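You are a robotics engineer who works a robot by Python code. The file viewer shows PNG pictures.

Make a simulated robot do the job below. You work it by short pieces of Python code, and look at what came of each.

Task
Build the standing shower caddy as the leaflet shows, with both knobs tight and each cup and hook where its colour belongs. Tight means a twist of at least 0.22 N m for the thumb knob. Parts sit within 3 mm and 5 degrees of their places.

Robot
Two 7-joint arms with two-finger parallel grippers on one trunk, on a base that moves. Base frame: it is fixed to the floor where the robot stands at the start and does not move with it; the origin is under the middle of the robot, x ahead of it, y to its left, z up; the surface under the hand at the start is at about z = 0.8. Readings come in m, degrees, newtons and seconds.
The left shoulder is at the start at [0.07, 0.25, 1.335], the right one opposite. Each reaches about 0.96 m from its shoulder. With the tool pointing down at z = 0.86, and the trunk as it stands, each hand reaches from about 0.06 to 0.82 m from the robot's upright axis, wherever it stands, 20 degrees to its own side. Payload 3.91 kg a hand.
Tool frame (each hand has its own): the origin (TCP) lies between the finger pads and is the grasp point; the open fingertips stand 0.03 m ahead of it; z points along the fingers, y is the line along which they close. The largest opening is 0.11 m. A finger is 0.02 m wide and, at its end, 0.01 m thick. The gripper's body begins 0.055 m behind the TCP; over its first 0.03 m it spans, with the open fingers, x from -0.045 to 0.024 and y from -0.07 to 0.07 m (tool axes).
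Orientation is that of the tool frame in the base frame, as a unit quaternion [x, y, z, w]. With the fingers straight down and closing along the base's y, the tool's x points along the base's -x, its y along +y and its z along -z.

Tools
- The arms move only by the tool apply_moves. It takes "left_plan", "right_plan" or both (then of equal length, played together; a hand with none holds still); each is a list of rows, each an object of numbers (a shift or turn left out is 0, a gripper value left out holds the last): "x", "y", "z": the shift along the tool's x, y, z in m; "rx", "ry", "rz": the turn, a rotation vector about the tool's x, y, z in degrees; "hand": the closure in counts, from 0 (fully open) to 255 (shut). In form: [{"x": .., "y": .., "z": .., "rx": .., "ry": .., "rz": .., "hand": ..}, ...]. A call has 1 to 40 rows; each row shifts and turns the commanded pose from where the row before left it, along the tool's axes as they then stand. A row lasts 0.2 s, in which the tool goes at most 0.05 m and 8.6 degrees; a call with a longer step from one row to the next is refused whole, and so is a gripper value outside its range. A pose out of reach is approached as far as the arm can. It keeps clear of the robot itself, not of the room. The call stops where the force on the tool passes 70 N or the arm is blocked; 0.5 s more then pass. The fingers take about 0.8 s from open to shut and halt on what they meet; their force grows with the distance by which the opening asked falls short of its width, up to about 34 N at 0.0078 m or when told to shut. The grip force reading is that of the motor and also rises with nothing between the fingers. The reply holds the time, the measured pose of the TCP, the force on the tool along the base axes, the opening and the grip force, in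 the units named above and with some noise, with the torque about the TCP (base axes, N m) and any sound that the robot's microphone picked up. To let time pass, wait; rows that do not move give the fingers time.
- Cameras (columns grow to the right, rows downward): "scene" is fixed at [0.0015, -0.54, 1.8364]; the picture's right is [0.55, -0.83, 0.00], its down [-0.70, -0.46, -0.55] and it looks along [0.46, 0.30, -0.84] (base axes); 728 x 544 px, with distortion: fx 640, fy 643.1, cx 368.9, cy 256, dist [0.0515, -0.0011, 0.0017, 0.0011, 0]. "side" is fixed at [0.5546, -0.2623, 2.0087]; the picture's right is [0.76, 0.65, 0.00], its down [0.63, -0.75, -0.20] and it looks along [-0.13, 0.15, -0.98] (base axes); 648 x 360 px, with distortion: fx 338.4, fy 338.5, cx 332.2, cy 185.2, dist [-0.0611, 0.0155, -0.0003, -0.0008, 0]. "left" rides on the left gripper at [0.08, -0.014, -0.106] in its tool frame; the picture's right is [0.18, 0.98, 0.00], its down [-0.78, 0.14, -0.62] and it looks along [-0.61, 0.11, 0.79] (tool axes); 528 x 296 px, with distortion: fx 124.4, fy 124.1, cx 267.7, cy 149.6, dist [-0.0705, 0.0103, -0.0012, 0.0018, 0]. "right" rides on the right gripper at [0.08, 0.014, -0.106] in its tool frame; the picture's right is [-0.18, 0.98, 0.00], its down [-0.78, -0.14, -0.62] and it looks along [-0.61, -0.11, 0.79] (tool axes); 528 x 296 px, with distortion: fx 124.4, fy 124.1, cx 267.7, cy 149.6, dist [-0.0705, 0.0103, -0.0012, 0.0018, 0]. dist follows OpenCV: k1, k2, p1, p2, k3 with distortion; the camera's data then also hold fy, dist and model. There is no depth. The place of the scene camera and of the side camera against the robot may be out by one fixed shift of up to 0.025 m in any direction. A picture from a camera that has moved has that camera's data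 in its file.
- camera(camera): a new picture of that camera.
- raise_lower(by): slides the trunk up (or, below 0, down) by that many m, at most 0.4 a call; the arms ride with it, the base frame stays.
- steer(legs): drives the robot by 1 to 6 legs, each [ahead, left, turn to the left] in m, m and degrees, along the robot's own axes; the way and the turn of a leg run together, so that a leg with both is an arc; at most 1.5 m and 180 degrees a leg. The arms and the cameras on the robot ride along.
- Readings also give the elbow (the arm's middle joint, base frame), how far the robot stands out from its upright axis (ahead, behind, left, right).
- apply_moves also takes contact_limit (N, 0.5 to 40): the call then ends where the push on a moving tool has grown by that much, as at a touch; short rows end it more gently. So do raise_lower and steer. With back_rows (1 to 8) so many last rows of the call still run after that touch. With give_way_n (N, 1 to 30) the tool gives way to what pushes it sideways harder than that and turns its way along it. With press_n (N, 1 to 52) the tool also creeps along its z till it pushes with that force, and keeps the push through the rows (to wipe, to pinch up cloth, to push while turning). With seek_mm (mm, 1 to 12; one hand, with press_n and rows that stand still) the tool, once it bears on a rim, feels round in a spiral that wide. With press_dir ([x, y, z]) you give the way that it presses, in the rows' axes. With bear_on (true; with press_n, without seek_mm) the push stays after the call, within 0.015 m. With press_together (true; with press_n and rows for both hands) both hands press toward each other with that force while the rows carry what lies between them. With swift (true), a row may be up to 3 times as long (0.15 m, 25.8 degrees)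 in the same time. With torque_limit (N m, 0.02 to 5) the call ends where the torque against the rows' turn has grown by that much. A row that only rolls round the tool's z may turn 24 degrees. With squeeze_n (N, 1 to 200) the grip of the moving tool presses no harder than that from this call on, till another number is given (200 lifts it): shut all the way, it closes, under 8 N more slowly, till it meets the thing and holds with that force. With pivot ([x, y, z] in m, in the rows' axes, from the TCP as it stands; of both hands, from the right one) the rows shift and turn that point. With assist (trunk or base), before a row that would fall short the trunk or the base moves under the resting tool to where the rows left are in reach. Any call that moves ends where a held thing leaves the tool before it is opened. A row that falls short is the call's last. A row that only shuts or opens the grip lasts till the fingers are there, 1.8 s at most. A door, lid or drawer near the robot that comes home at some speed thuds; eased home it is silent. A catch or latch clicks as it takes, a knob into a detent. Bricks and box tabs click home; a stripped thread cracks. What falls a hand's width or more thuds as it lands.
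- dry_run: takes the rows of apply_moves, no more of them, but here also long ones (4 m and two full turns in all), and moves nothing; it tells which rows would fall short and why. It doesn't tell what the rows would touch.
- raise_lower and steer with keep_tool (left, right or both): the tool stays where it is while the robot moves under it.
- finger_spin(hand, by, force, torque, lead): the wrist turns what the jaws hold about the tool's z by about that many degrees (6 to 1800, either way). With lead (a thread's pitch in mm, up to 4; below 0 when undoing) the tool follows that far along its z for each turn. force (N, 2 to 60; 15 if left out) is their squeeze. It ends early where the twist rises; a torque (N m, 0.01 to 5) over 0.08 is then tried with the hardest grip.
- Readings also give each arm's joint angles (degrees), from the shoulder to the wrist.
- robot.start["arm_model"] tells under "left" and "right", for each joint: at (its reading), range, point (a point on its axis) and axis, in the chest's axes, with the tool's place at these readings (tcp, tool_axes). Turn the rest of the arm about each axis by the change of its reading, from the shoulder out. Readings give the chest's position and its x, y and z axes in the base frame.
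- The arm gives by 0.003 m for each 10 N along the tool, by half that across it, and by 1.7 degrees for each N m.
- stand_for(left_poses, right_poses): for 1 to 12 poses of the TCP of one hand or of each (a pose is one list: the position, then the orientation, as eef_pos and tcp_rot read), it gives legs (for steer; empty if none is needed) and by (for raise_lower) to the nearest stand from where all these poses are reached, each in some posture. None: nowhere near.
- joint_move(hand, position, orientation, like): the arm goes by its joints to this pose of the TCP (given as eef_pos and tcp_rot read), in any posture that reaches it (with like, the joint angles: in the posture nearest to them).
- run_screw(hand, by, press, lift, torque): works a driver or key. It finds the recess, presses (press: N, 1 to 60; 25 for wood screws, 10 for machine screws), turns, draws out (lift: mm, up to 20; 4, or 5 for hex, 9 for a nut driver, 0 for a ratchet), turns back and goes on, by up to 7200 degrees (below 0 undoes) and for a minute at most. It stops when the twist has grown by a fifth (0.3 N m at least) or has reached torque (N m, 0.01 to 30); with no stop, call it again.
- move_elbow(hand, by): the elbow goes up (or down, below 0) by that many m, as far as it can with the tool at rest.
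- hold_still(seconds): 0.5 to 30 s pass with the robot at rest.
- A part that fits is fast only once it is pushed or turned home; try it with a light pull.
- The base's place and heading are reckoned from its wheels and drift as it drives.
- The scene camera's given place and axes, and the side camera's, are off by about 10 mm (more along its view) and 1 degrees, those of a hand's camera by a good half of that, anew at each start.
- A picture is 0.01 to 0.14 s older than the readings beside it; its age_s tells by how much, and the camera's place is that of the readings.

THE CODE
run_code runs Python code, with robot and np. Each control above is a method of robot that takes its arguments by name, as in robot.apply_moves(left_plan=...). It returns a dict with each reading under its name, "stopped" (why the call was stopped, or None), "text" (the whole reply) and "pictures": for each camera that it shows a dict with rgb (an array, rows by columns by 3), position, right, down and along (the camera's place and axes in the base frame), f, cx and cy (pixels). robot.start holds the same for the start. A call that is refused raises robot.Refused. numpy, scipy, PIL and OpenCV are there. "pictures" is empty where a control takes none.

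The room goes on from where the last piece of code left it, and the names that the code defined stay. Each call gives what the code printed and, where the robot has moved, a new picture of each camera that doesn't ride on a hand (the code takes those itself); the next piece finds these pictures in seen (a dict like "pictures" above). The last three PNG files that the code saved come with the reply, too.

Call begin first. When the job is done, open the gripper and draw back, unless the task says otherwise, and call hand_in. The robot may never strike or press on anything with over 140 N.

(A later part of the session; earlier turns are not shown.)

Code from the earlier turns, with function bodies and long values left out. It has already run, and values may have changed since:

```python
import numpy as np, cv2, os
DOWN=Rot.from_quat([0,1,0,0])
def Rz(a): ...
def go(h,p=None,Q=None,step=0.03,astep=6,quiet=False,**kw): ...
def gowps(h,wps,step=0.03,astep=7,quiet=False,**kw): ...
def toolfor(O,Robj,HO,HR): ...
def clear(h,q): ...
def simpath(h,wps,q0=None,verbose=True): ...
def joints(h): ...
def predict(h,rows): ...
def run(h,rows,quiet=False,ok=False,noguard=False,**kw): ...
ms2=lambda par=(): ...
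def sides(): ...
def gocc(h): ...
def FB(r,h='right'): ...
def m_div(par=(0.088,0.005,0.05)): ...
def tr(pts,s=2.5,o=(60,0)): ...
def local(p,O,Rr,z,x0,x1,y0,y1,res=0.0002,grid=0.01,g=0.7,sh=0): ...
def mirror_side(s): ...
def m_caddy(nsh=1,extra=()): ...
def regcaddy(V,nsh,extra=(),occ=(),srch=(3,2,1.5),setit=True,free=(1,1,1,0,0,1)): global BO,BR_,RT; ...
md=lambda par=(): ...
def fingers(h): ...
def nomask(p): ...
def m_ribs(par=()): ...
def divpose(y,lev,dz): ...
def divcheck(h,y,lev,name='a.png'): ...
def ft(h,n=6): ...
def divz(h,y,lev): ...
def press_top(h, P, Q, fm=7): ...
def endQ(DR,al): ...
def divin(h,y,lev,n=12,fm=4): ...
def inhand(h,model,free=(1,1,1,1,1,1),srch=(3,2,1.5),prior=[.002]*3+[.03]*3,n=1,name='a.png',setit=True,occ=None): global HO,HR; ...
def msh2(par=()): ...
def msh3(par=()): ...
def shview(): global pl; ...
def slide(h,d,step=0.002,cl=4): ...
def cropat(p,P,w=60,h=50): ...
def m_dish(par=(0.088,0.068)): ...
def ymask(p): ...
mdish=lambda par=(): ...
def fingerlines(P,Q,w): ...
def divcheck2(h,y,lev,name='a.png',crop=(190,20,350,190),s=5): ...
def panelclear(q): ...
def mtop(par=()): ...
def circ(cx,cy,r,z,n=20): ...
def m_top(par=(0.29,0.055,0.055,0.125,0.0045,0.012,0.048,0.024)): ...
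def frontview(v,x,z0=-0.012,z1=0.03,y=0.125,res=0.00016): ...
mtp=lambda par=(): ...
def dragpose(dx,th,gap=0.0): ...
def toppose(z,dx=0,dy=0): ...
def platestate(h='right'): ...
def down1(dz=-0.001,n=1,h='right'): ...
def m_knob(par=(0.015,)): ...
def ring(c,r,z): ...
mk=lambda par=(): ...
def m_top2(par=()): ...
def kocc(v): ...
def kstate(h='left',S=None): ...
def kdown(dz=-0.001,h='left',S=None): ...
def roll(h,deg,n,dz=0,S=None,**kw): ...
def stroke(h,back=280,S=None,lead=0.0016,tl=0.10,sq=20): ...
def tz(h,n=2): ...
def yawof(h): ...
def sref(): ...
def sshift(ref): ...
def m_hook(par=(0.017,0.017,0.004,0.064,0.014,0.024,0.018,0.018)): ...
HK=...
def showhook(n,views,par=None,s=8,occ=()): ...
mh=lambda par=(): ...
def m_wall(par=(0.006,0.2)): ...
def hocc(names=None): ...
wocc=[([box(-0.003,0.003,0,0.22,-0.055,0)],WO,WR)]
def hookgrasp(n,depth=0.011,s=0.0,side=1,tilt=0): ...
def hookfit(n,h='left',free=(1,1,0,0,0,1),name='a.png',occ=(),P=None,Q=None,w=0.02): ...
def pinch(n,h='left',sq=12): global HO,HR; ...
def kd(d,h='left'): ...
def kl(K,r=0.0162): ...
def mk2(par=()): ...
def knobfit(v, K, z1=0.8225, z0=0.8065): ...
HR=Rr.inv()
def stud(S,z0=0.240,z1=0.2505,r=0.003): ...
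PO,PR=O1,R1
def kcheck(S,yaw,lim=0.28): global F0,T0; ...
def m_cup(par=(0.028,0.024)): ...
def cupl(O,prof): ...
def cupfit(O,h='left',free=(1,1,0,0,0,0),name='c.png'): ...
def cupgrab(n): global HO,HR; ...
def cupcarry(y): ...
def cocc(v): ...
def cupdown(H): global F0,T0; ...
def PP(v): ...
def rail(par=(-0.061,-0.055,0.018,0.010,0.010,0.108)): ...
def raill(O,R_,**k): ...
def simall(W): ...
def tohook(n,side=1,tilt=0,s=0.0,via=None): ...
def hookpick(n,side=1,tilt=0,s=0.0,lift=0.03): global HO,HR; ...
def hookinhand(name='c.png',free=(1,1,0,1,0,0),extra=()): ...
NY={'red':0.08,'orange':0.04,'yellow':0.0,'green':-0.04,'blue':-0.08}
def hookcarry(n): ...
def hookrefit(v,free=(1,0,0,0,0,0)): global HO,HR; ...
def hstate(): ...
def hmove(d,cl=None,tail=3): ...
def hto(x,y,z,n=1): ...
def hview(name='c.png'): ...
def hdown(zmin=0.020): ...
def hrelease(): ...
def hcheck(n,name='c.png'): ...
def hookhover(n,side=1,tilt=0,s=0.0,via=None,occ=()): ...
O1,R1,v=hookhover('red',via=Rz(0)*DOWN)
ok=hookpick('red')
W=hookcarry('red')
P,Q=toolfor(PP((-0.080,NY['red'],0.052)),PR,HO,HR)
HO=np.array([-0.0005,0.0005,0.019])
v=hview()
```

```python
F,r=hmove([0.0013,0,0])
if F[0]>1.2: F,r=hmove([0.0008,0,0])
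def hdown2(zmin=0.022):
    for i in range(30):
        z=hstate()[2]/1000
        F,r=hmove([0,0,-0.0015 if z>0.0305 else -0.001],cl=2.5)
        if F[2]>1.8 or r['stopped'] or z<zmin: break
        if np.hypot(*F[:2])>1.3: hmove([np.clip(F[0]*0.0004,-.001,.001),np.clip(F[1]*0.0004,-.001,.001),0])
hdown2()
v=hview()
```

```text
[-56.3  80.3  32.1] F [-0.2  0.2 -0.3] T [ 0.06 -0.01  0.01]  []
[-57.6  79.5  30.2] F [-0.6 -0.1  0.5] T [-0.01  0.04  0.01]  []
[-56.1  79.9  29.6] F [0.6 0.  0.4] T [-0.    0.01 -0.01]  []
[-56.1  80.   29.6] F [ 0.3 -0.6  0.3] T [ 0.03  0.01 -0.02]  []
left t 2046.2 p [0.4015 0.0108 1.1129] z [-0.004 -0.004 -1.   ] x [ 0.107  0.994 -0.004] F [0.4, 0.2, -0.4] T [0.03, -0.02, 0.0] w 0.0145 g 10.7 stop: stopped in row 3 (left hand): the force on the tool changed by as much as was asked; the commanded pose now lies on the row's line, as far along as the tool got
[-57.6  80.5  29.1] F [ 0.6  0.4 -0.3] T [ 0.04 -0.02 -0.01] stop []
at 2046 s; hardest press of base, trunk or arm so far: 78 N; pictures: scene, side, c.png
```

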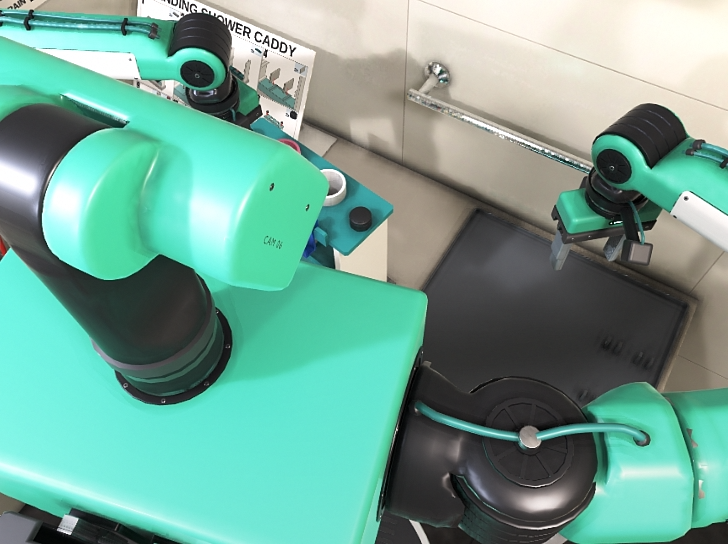

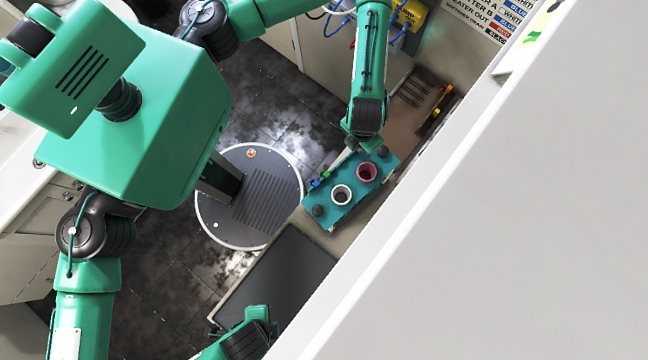

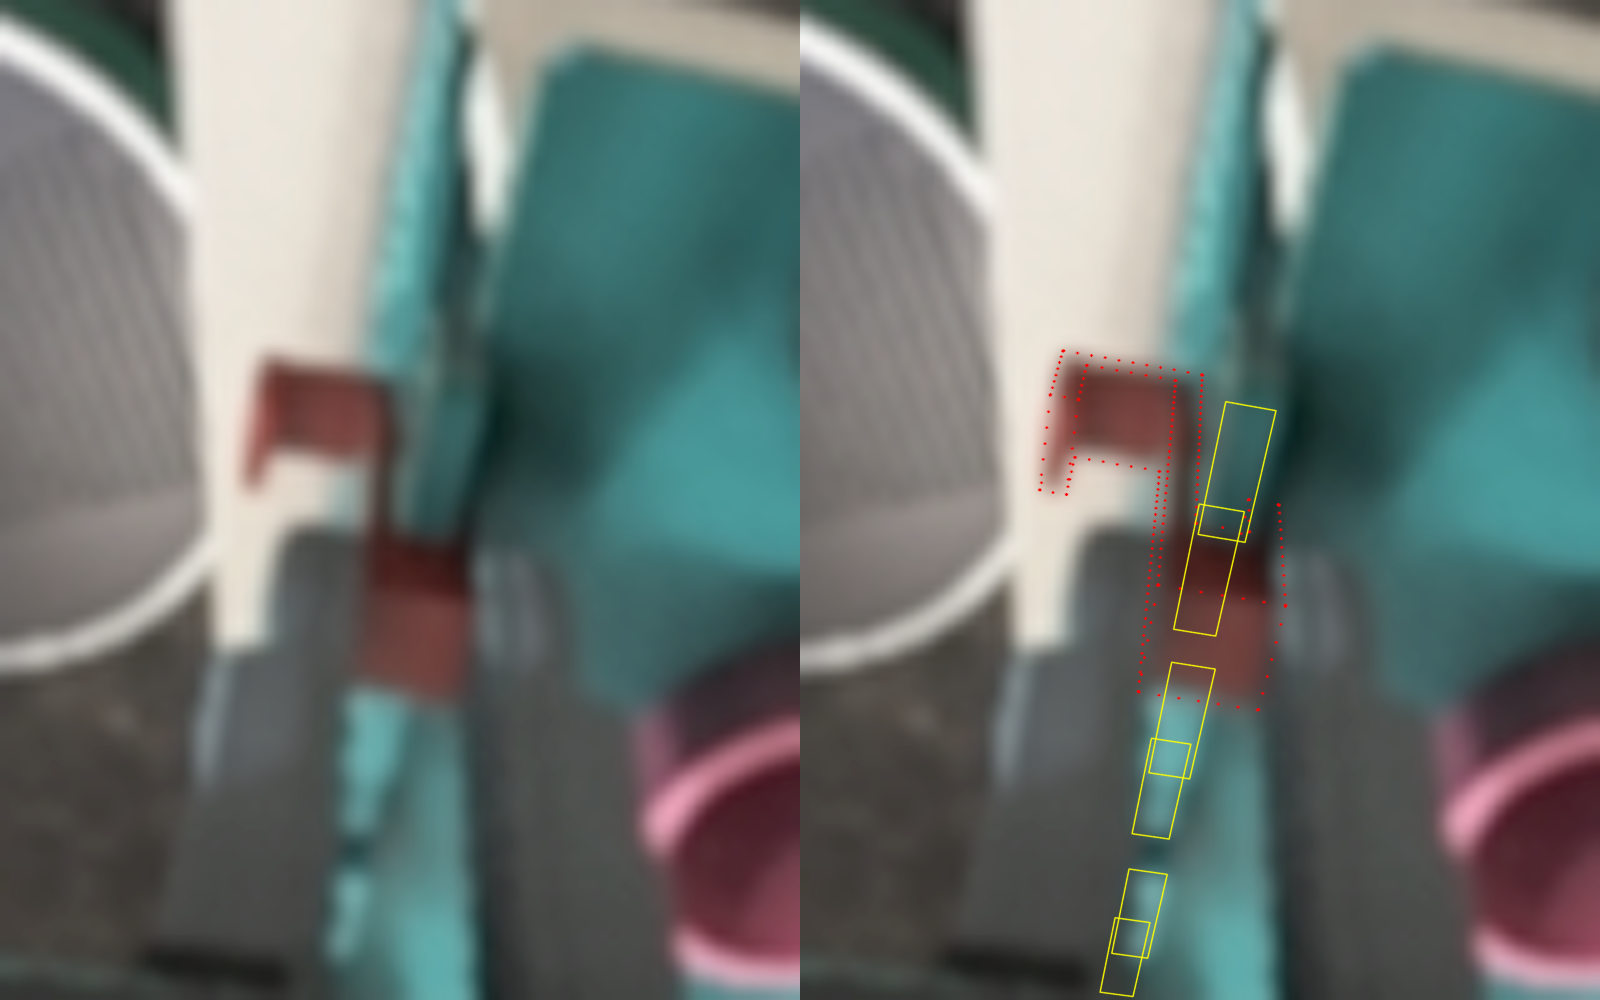

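```python
def hseat():
    for i in range(7):
        F,r=hmove([0,0,-0.0008])
        if F[2]>4: break
    z=hstate()[2]
    hmove([0,0,0.001]); return z
z=hseat()
assert z<30
hrelease(); hcheck('red','d.png')
O1,R1,v=hookhover('yellow',side=-1,via=Rz(-30)*DOWN,occ=wocc if isinstance(wocc,list) else wocc())
```

```text
[-56.6  79.   28.6] F [-0.4  0.5  1.8] T [ 0.05 -0.01 -0.02]  []
[-56.7  79.   28.6] F [-0.1  0.5  4.7] T [ 0.06  0.02 -0.03]  []
[-56.7  79.   28.6] F [0.  0.5 4.3] T [ 0.02  0.02 -0.  ]  []
fit n 77 rms 0.26 O [0.4028 0.008  1.092 ] dO [ 1.2 -1.3  0. ] dR [0. 0. 0.] par [] sd [0.1 0.2 0.  0.  0.  0. ]
red [-56.6  78.8  27.7]
[ 94.  51. -94. 122.  93. -88. -43.] elbow [0.17 0.3  1.35] wrist [0.4  0.01 1.34] m 21 e 0.0 clear 0.117 None
   panel (np.float64(0.05), np.float64(0.12))
[ 95.  66. -95. 109.  92. -89.  -5.] elbow [0.07 0.33 1.35] wrist [0.41 0.19 1.34] m 23 e 0.0 clear 0.126 None
   panel (np.float64(0.019), np.float64(0.089))
[ 82.  54. -98.  66.  92. -75.  -7.] elbow [0.14 0.3  1.3 ] wrist [0.5  0.36 1.2 ] m 28 e 0.0 clear 0.159 None
   panel (np.float64(0.025), np.float64(0.075))
[ 76.  51. -99.  61.  92. -69.  -9.] elbow [0.16 0.29 1.27] wrist [0.5  0.36 1.13] m 41 e 0.0 clear 0.218 None
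   panel (np.float64(0.031), np.float64(0.074))
(array([ 0.1, -0.5,  0.1]), array([-0.16,  0.24,  0.04]))
fit n 26 rms 0.22 O [0.4973 0.3615 0.8727] dO [-0.1  0.9  0. ] dR [0.   0.   2.42] par [] sd [ 0.3  0.1  0.   0.   0.  17. ]
at 2062 s; hardest press of base, trunk or arm so far: 78 N; pictures: scene, side, d.png, c.png
```

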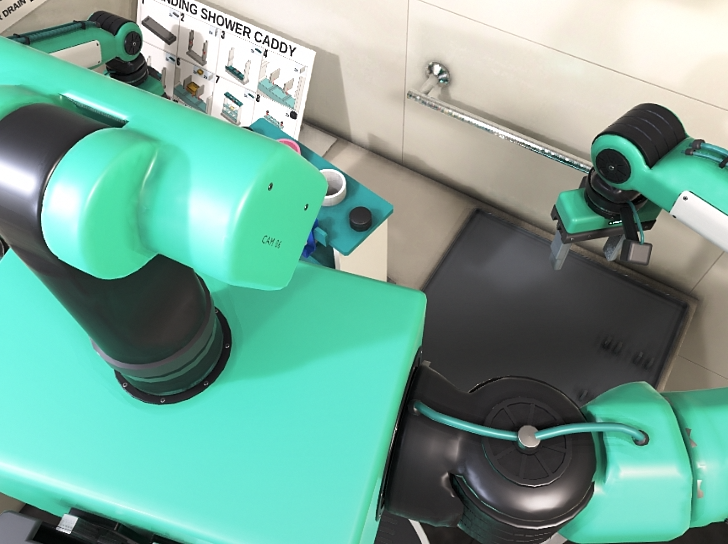

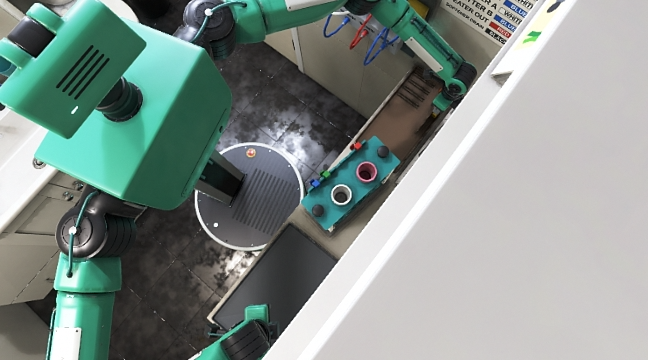

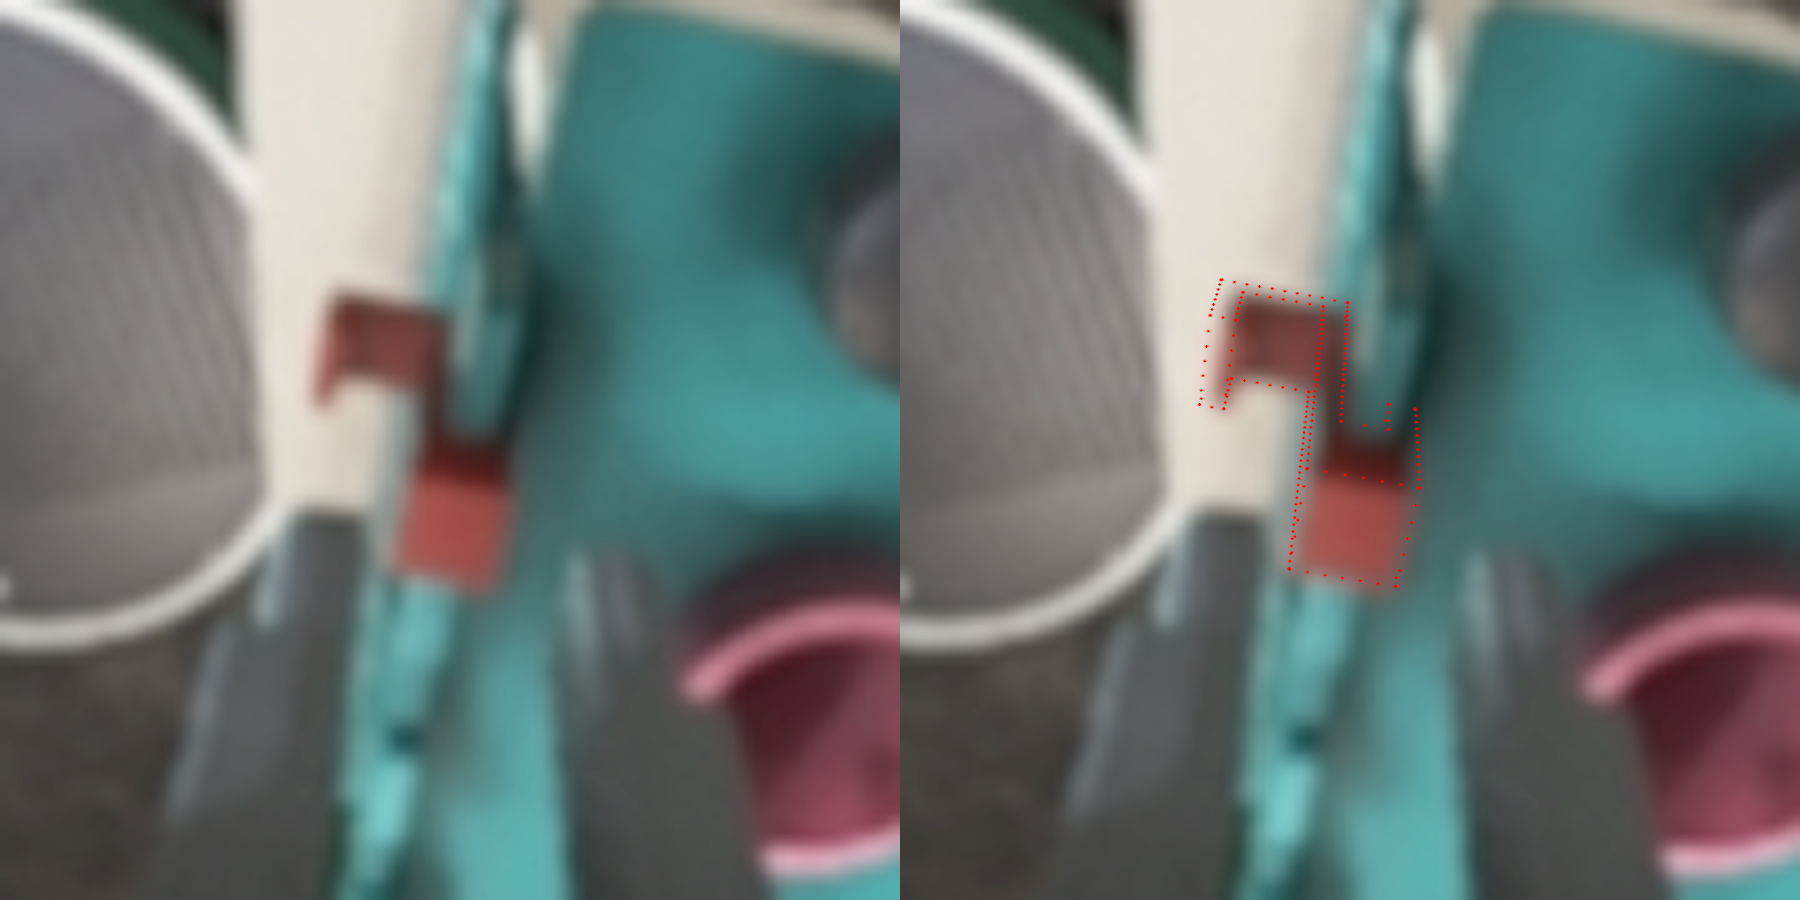

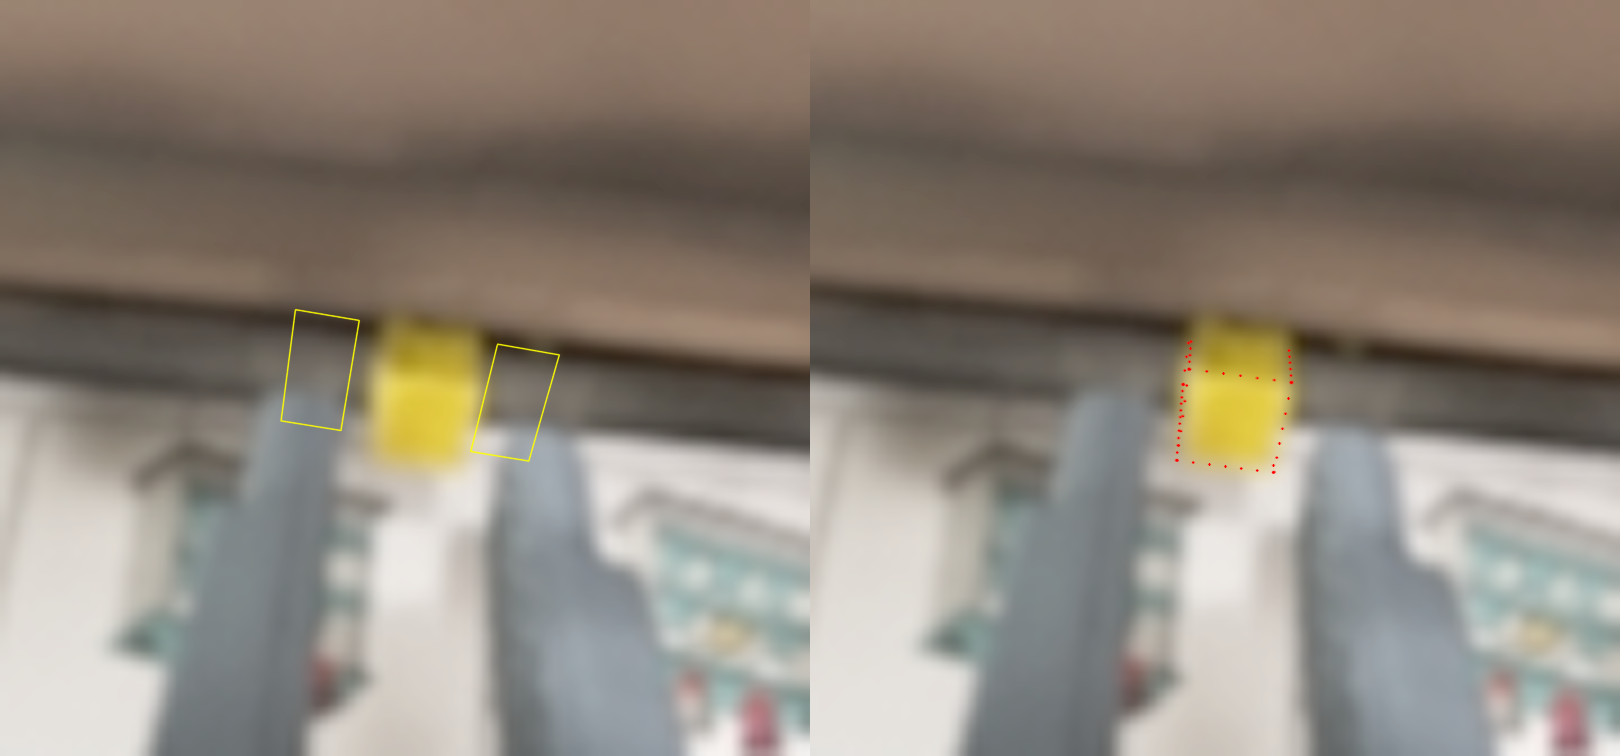

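```python
HK['yellow']=(np.array([0.4975,0.3611,0.8727]),Rz(-90.5))
ok=hookpick('yellow',side=-1,lift=0.085); print(ok)
assert ok
W=hookcarry('yellow'); W.insert(1,((0.44,0.30,1.07),Rz(30)*DOWN)); simall(W)
```

```text
left t 2064.9 p [0.4974 0.361  0.8931] z [ 0.002 -0.    -1.   ] x [-1.     0.01  -0.002] F [-0.6, -0.2, -0.3] T [-0.03, 0.02, -0.02] w 0.0226 g 0.0 stop: None
(array([-0.1,  0.1,  0.1]), array([-0.04, -0.1 , -0.03]))
left t 2066.4 p [0.4971 0.3612 0.8922] z [-0.002 -0.002 -1.   ] x [-1.     0.01   0.002] F [-0.5, 0.4, 1.2] T [0.03, 0.02, 0.04] w 0.0144 g 9.6 stop: None
[-0.0002  0.      0.0192]
left t 2072.8 p [0.4985 0.3613 0.9764] z [-0.002 -0.002 -1.   ] x [-1.     0.01   0.002] F [-0.8, -0.8, -0.5] T [-0.01, -0.02, -0.02] w 0.0144 g 9.6 stop: None
True
[ 79.  53. -97.  64.  91. -73.  -7.] elbow [0.15 0.3  1.28] wrist [0.5  0.36 1.18] m 42 e 0.0 clear 0.232 None
   panel (np.float64(0.025), np.float64(0.074))
[ 87.  65. -96.  90.  89. -81.  37.] elbow [0.08 0.33 1.32] wrist [0.44 0.3  1.26] m 34 e 0.0 clear 0.197 None
   panel (np.float64(0.019), np.float64(0.089))
[ 94.  70. -93. 110.  92. -91. 106.] elbow [0.04 0.33 1.34] wrist [0.39 0.21 1.35] m 24 e 0.0 clear 0.177 None
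   panel (np.float64(0.014), np.float64(0.084))
[ 94.  44. -92. 132.  93. -89. 153.] elbow [0.21 0.27 1.36] wrist [ 0.36 -0.07  1.35] m 12 e 0.0 clear 0.137 0.329
   panel (np.float64(0.07), np.float64(0.14))
at 2073 s; hardest press of base, trunk or arm so far: 78 N; pictures: scene, side
```

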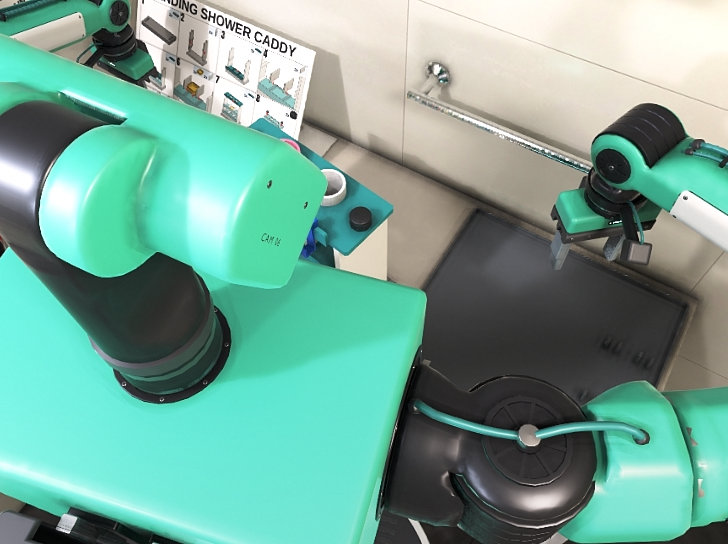

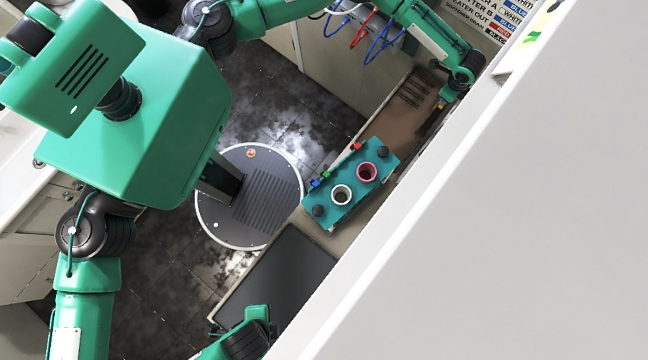

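```python
gowps('left',W,step=0.025)
P,Q=toolfor(PP((-0.080,NY['yellow'],0.052)),PR,HO,HR); go('left',P,Q,step=0.01,quiet=True,contact_limit=3)
v=hookinhand()
Oh=hookrefit(v,(1,1,0,0,0,0))[0]; hookrefit(v,(1,1,1,0,1,0)); print(HR.as_matrix().round(3))
```

```text
left t 2080.1 p [ 0.3564 -0.0677  1.1572] z [-0.003 -0.003 -1.   ] x [-0.116 -0.993  0.003] F [-0.3, 0.2, -0.1] T [0.02, -0.05, 0.0] w 0.0144 g 9.4 stop: None
fit n 69 rms 0.27 O [-0.      0.0002  0.0192] dO [0.2 0.2 0. ] dR [0. 0. 0.] par [] sd [0.2 0.1 0.  0.  0.  0. ]
fit n 71 rms 0.25 O [-0.0016  0.0004  0.0216] dO [-1.3  0.4  2.4] dR [0.   1.09 0.  ] par [] sd [0.7 0.2 1.1 0.  6.8 0. ]
[[-0.002 -1.     0.002]
 [-1.     0.002 -0.001]
 [ 0.001 -0.002 -1.   ]]
at 2082 s; hardest press of base, trunk or arm so far: 78 N; pictures: scene, side, c.png
```

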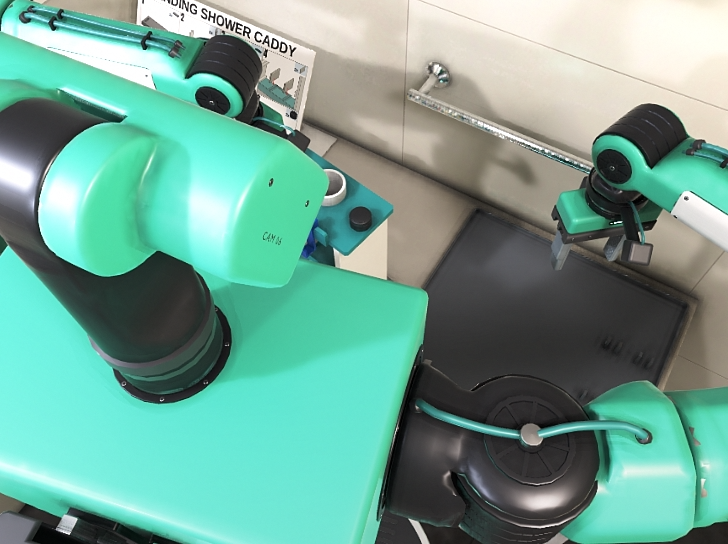

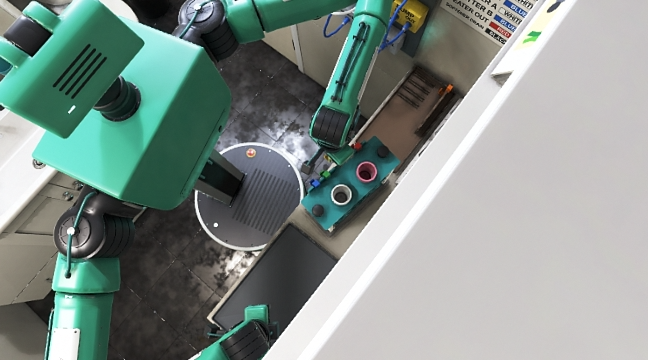

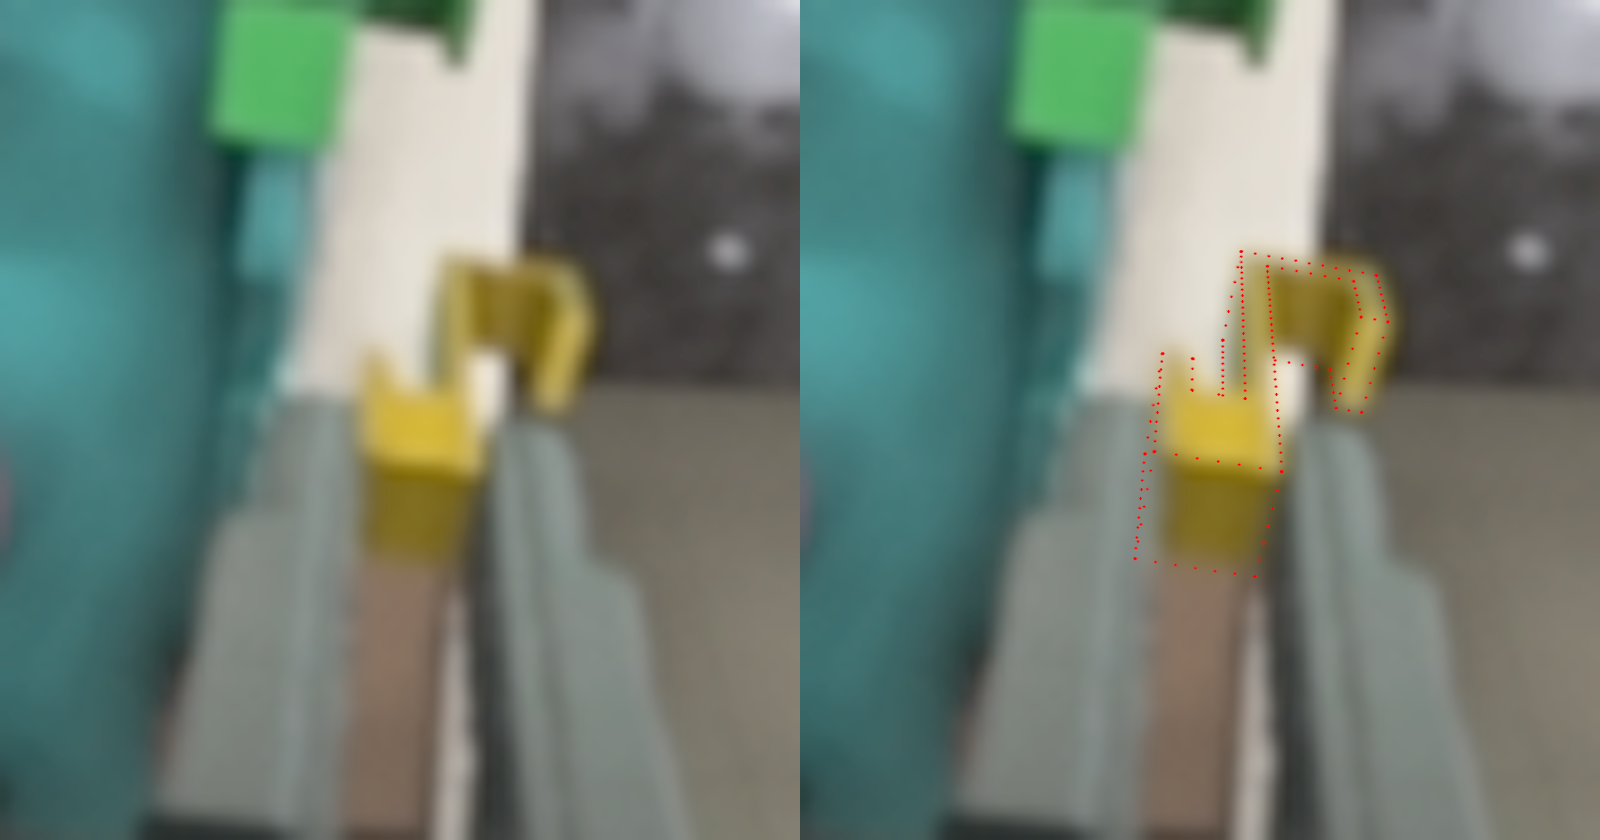

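```python
HO=np.array([0.0003,0.0003,0.0192])
F0,T0=ft('left',3)
hto(-0.0605,NY['yellow'],0.047)
print(hto(-0.0575,NY['yellow'],0.044,2))
hdown2()
v=hview()
```

```text
(array([-0.2,  0.1,  0.3]), array([ 0.15, -0.42,  0.18]))
[-57.7  -0.   41.8] F [-0.9  0.3 -0.1] T [-0.02  0.01 -0.01]  []
[-57.4   0.6  40.6] F [-1.8 -0.5 -0.4] T [-0.06  0.06 -0.01]  []
[-57.7   0.1  40.9] F [1.  1.4 0.3] T [-0.01  0.01  0.01]  []
[-57.5  -0.7  39.3] F [ 1.   1.  -0.1] T [ 0.02 -0.02 -0.03]  []
[-57.5  -0.7  39.4] F [-1.   0.2 -0.4] T [-0.05  0.02 -0.01]  []
left t 2093.6 p [ 0.3929 -0.071   1.1231] z [ 0.007  0.001 -1.   ] x [-0.11  -0.994 -0.002] F [-0.3, 0.2, 0.2] T [-0.01, -0.01, 0.01] w 0.0144 g 9.5 stop: stopped in row 2 (left hand): the force on the tool changed by as much as was asked; the commanded pose now lies on the row's line, as far along as the tool got
[-57.1  -0.9  39.1] F [-0.4  0.7  0.4] T [-0.02 -0.02  0.01] stop []
at 2094 s; hardest press of base, trunk or arm so far: 78 N; pictures: scene, side, c.png
```

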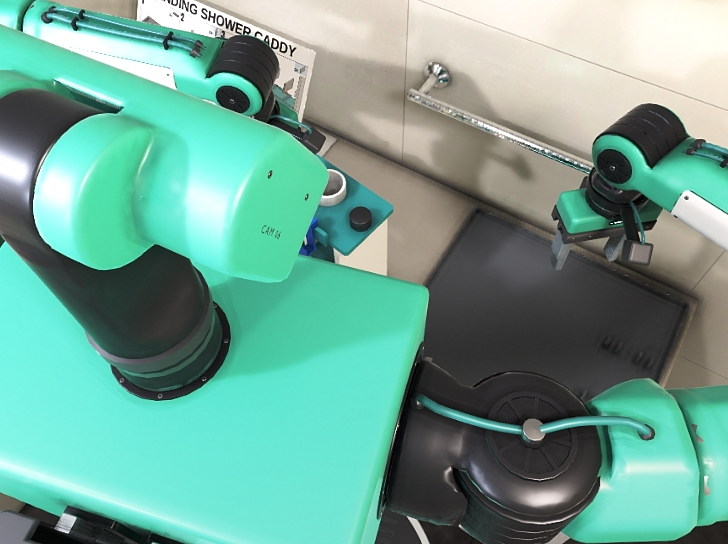

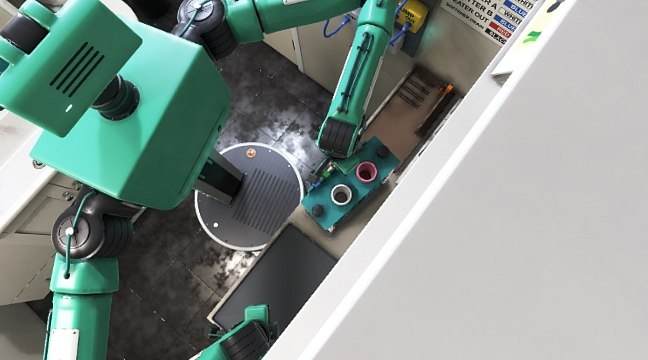

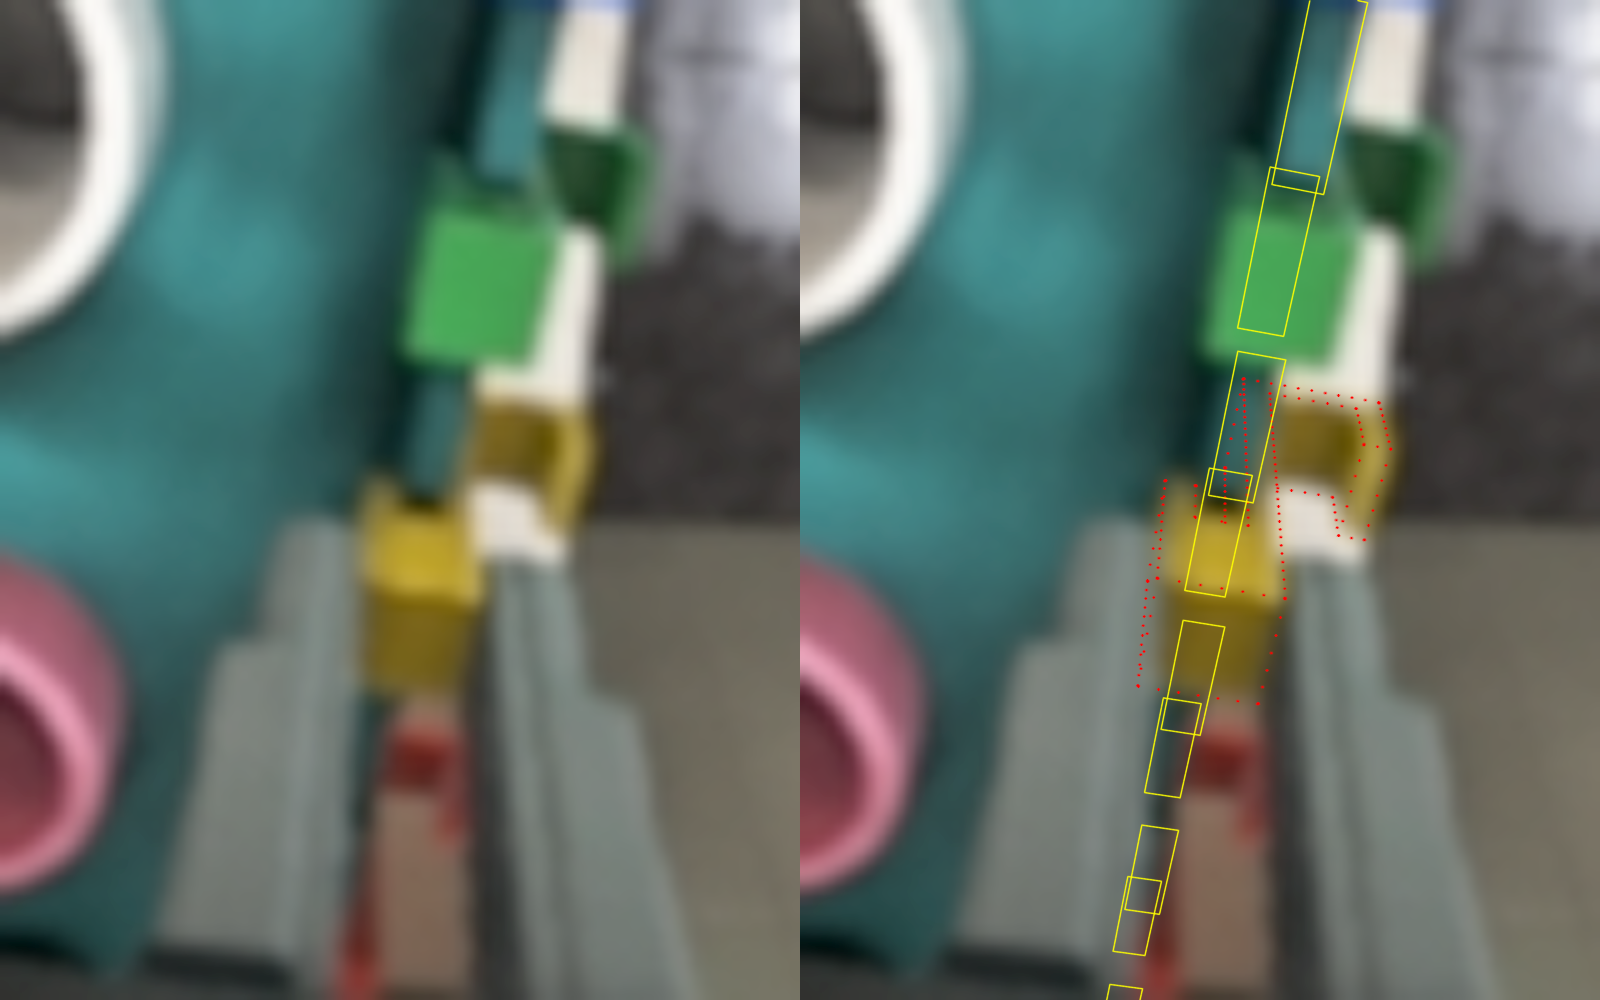

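```python
F,r=hmove([0,0.0006,0])
for i in range(3):
    F,r=hmove([0,0,-0.001])
    if F[2]>1.5: break
```

```text
[-57.1  -0.9  39.1] F [0.2 0.8 0.1] T [ 0.    0.03 -0.03]  []
[-57.5  -0.1  37. ] F [ 0.4  0.4 -0.2] T [-0.03 -0.02 -0.01]  []
[-58.4   0.3  36.9] F [-0.9  0.2  0.6] T [-0.05  0.09 -0.03]  []
[-57.7  -0.5  36. ] F [-0.9  0.3  0.1] T [-0.01  0.01 -0.04]  []
at 2097 s; hardest press of base, trunk or arm so far: 78 N; pictures: scene, side
```

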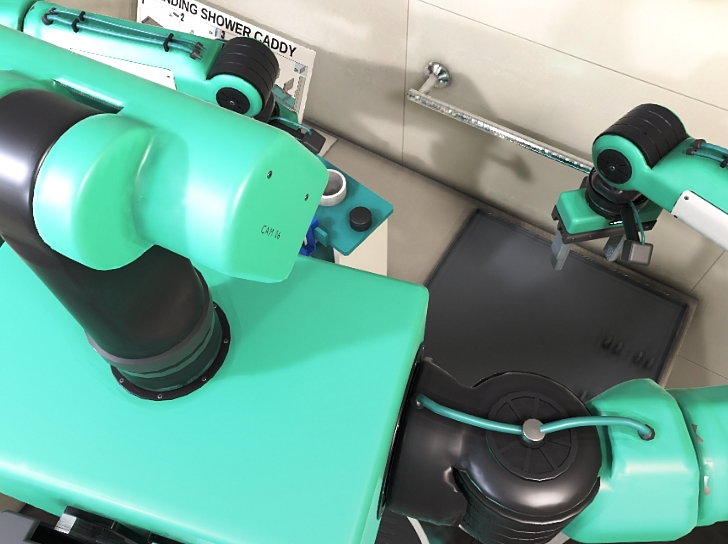

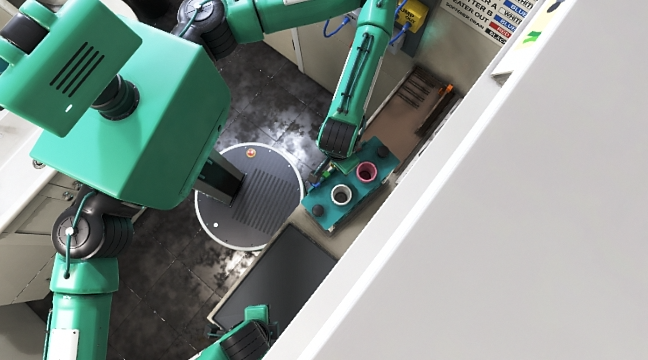

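```python
hdown2()
z=hseat(); print(z)
v=hview()
```

```text
[-57.3  -0.5  33.7] F [ 0.2  0.2 -0.9] T [-0.05 -0.05 -0.03]  []
[-57.3   0.1  32.3] F [-0.2  0.9 -0.6] T [-0.02 -0.01 -0.02]  []
[-57.4  -0.2  31.6] F [-0.3  0.8  0.2] T [-0.02 -0.    0.01]  []
[-57.4  -0.2  29.8] F [-0.8  0.2 -0. ] T [-0.06  0.02  0.02]  []
left t 2102.1 p [ 0.393  -0.0702  1.1139] z [ 0.01  -0.002 -1.   ] x [-0.11  -0.994  0.001] F [0.0, -0.4, -1.3] T [0.0, 0.03, 0.01] w 0.0144 g 9.6 stop: stopped in row 2 (left hand): the force on the tool changed by as much as was asked; the commanded pose now lies on the row's line, as far along as the tool got
[-57.3  -0.2  29.8] F [-0.   0.1 -1.1] T [-0.02  0.02  0.01] stop []
[-57.5  -0.3  29.6] F [-0.2  0.2  1.8] T [-0.03 -0.   -0.03]  []
[-57.6  -0.4  29.6] F [0.2 0.8 5.9] T [-0.03  0.02 -0.  ]  []
[-57.2  -0.1  29.6] F [-1.   0.   2.5] T [-0.02  0.03 -0.  ]  []
29.6
at 2105 s; hardest press of base, trunk or arm so far: 78 N; pictures: scene, side, c.png
```

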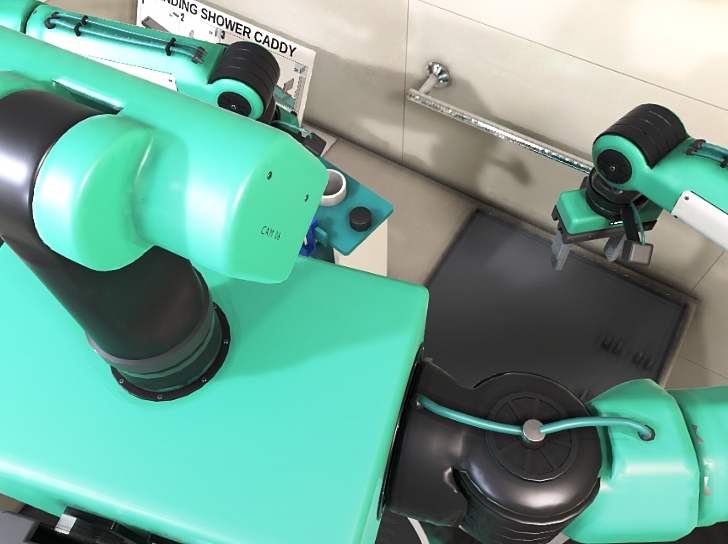

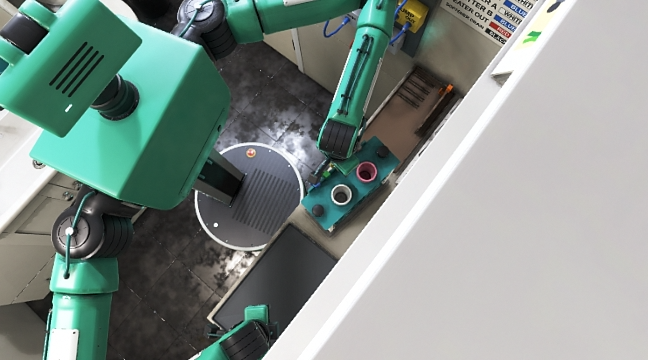

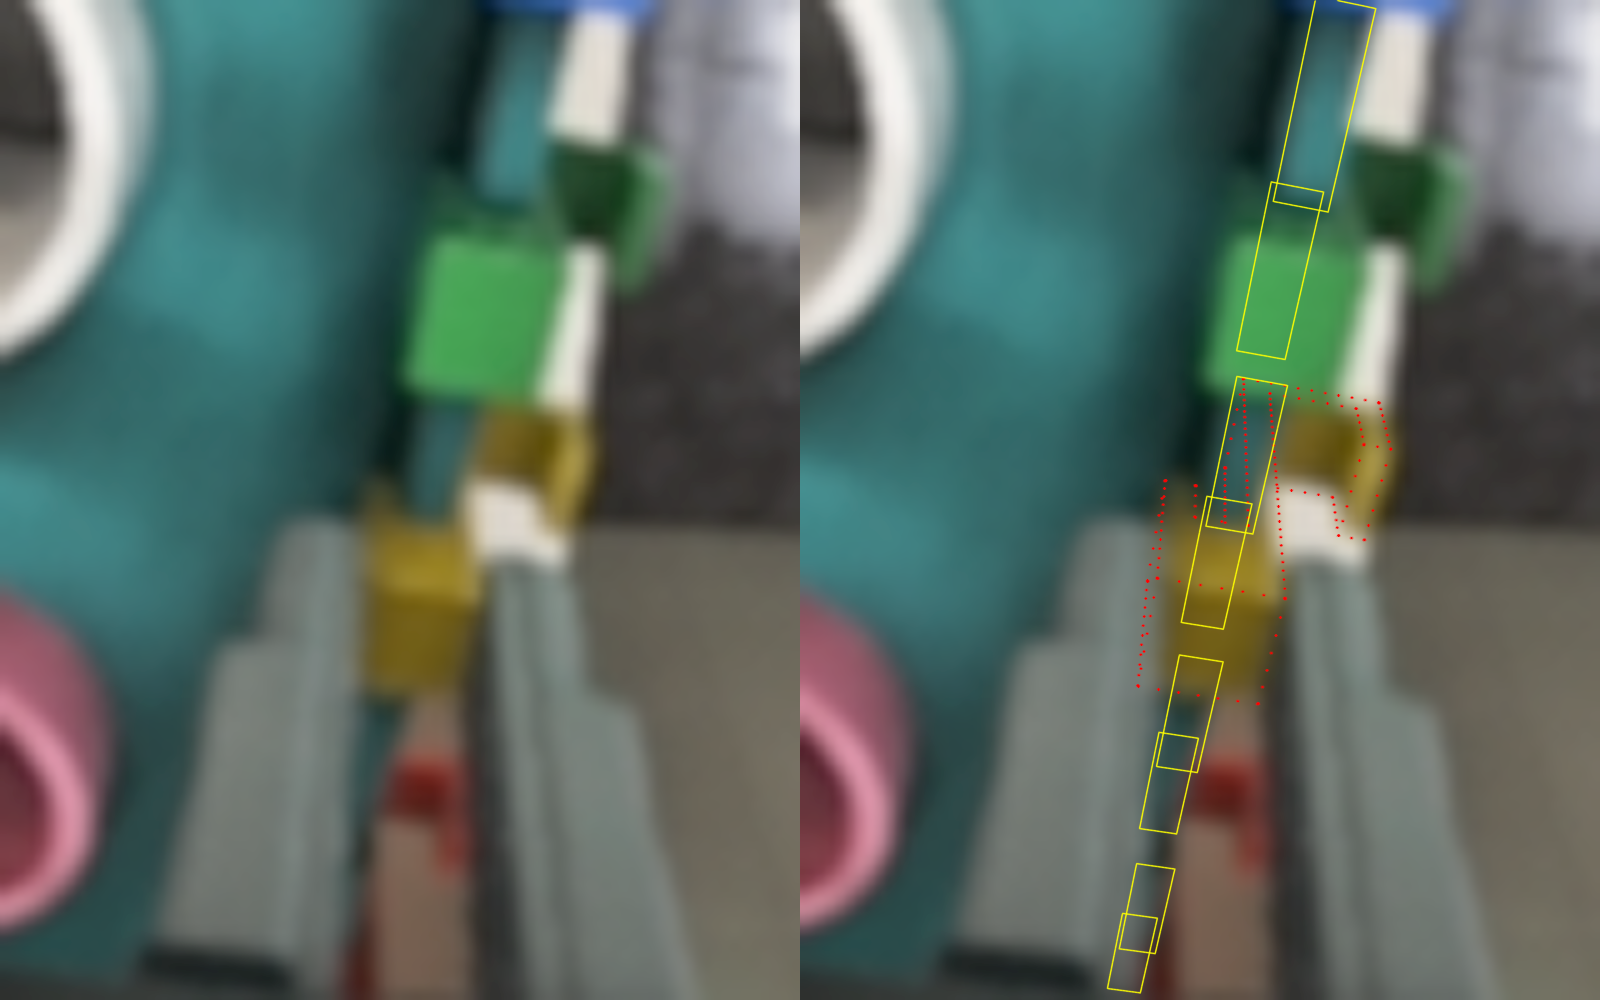

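```python
hrelease(); hcheck('yellow','d.png')
W=tohook('orange',side=-1,tilt=22,s=0.002,via=Rz(85)*DOWN)
P,Q=hookgrasp('orange',side=-1,tilt=22,s=0.002)
W[2]=((0.46,0.37,1.02),Q)
simall(W+[(P,Q)])
```

```text
fit n 55 rms 0.26 O [ 0.3939 -0.0699  1.092 ] dO [1.3 0.3 0. ] dR [0. 0. 0.] par [] sd [0.1 0.2 0.  0.  0.  0. ]
yellow [-56.8   0.4  27.7]
[ 93.  41. -93. 126.  91. -87. 151.] elbow [0.23 0.26 1.36] wrist [ 0.39 -0.07  1.34] m 17 e 0.0 clear 0.116 0.293
   panel (np.float64(0.083), np.float64(0.153))
[ 93.  66. -94. 109.  91. -88. 110.] elbow [0.07 0.33 1.35] wrist [0.41 0.19 1.34] m 19 e 0.0 clear 0.126 None
   panel (np.float64(0.019), np.float64(0.089))
[  84.   59. -103.   82.   67.  -77.  106.] elbow [0.11 0.31 1.31] wrist [0.47 0.3  1.2 ] m 27 e 0.0 clear 0.157 None
   panel (np.float64(0.03), np.float64(0.1))
[  77.   52. -103.   58.   71.  -65.   93.] elbow [0.16 0.3  1.28] wrist [0.48 0.38 1.12] m 40 e 0.0 clear 0.205 None
   panel (np.float64(0.02), np.float64(0.03))
[  72.   48. -103.   52.   72.  -60.   93.] elbow [0.17 0.28 1.25] wrist [0.48 0.38 1.07] m 44 e 0.0 clear 0.214 None
   panel (np.float64(0.028), np.float64(0.03))
at 2108 s; hardest press of base, trunk or arm so far: 78 N; pictures: scene, side, d.png
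```

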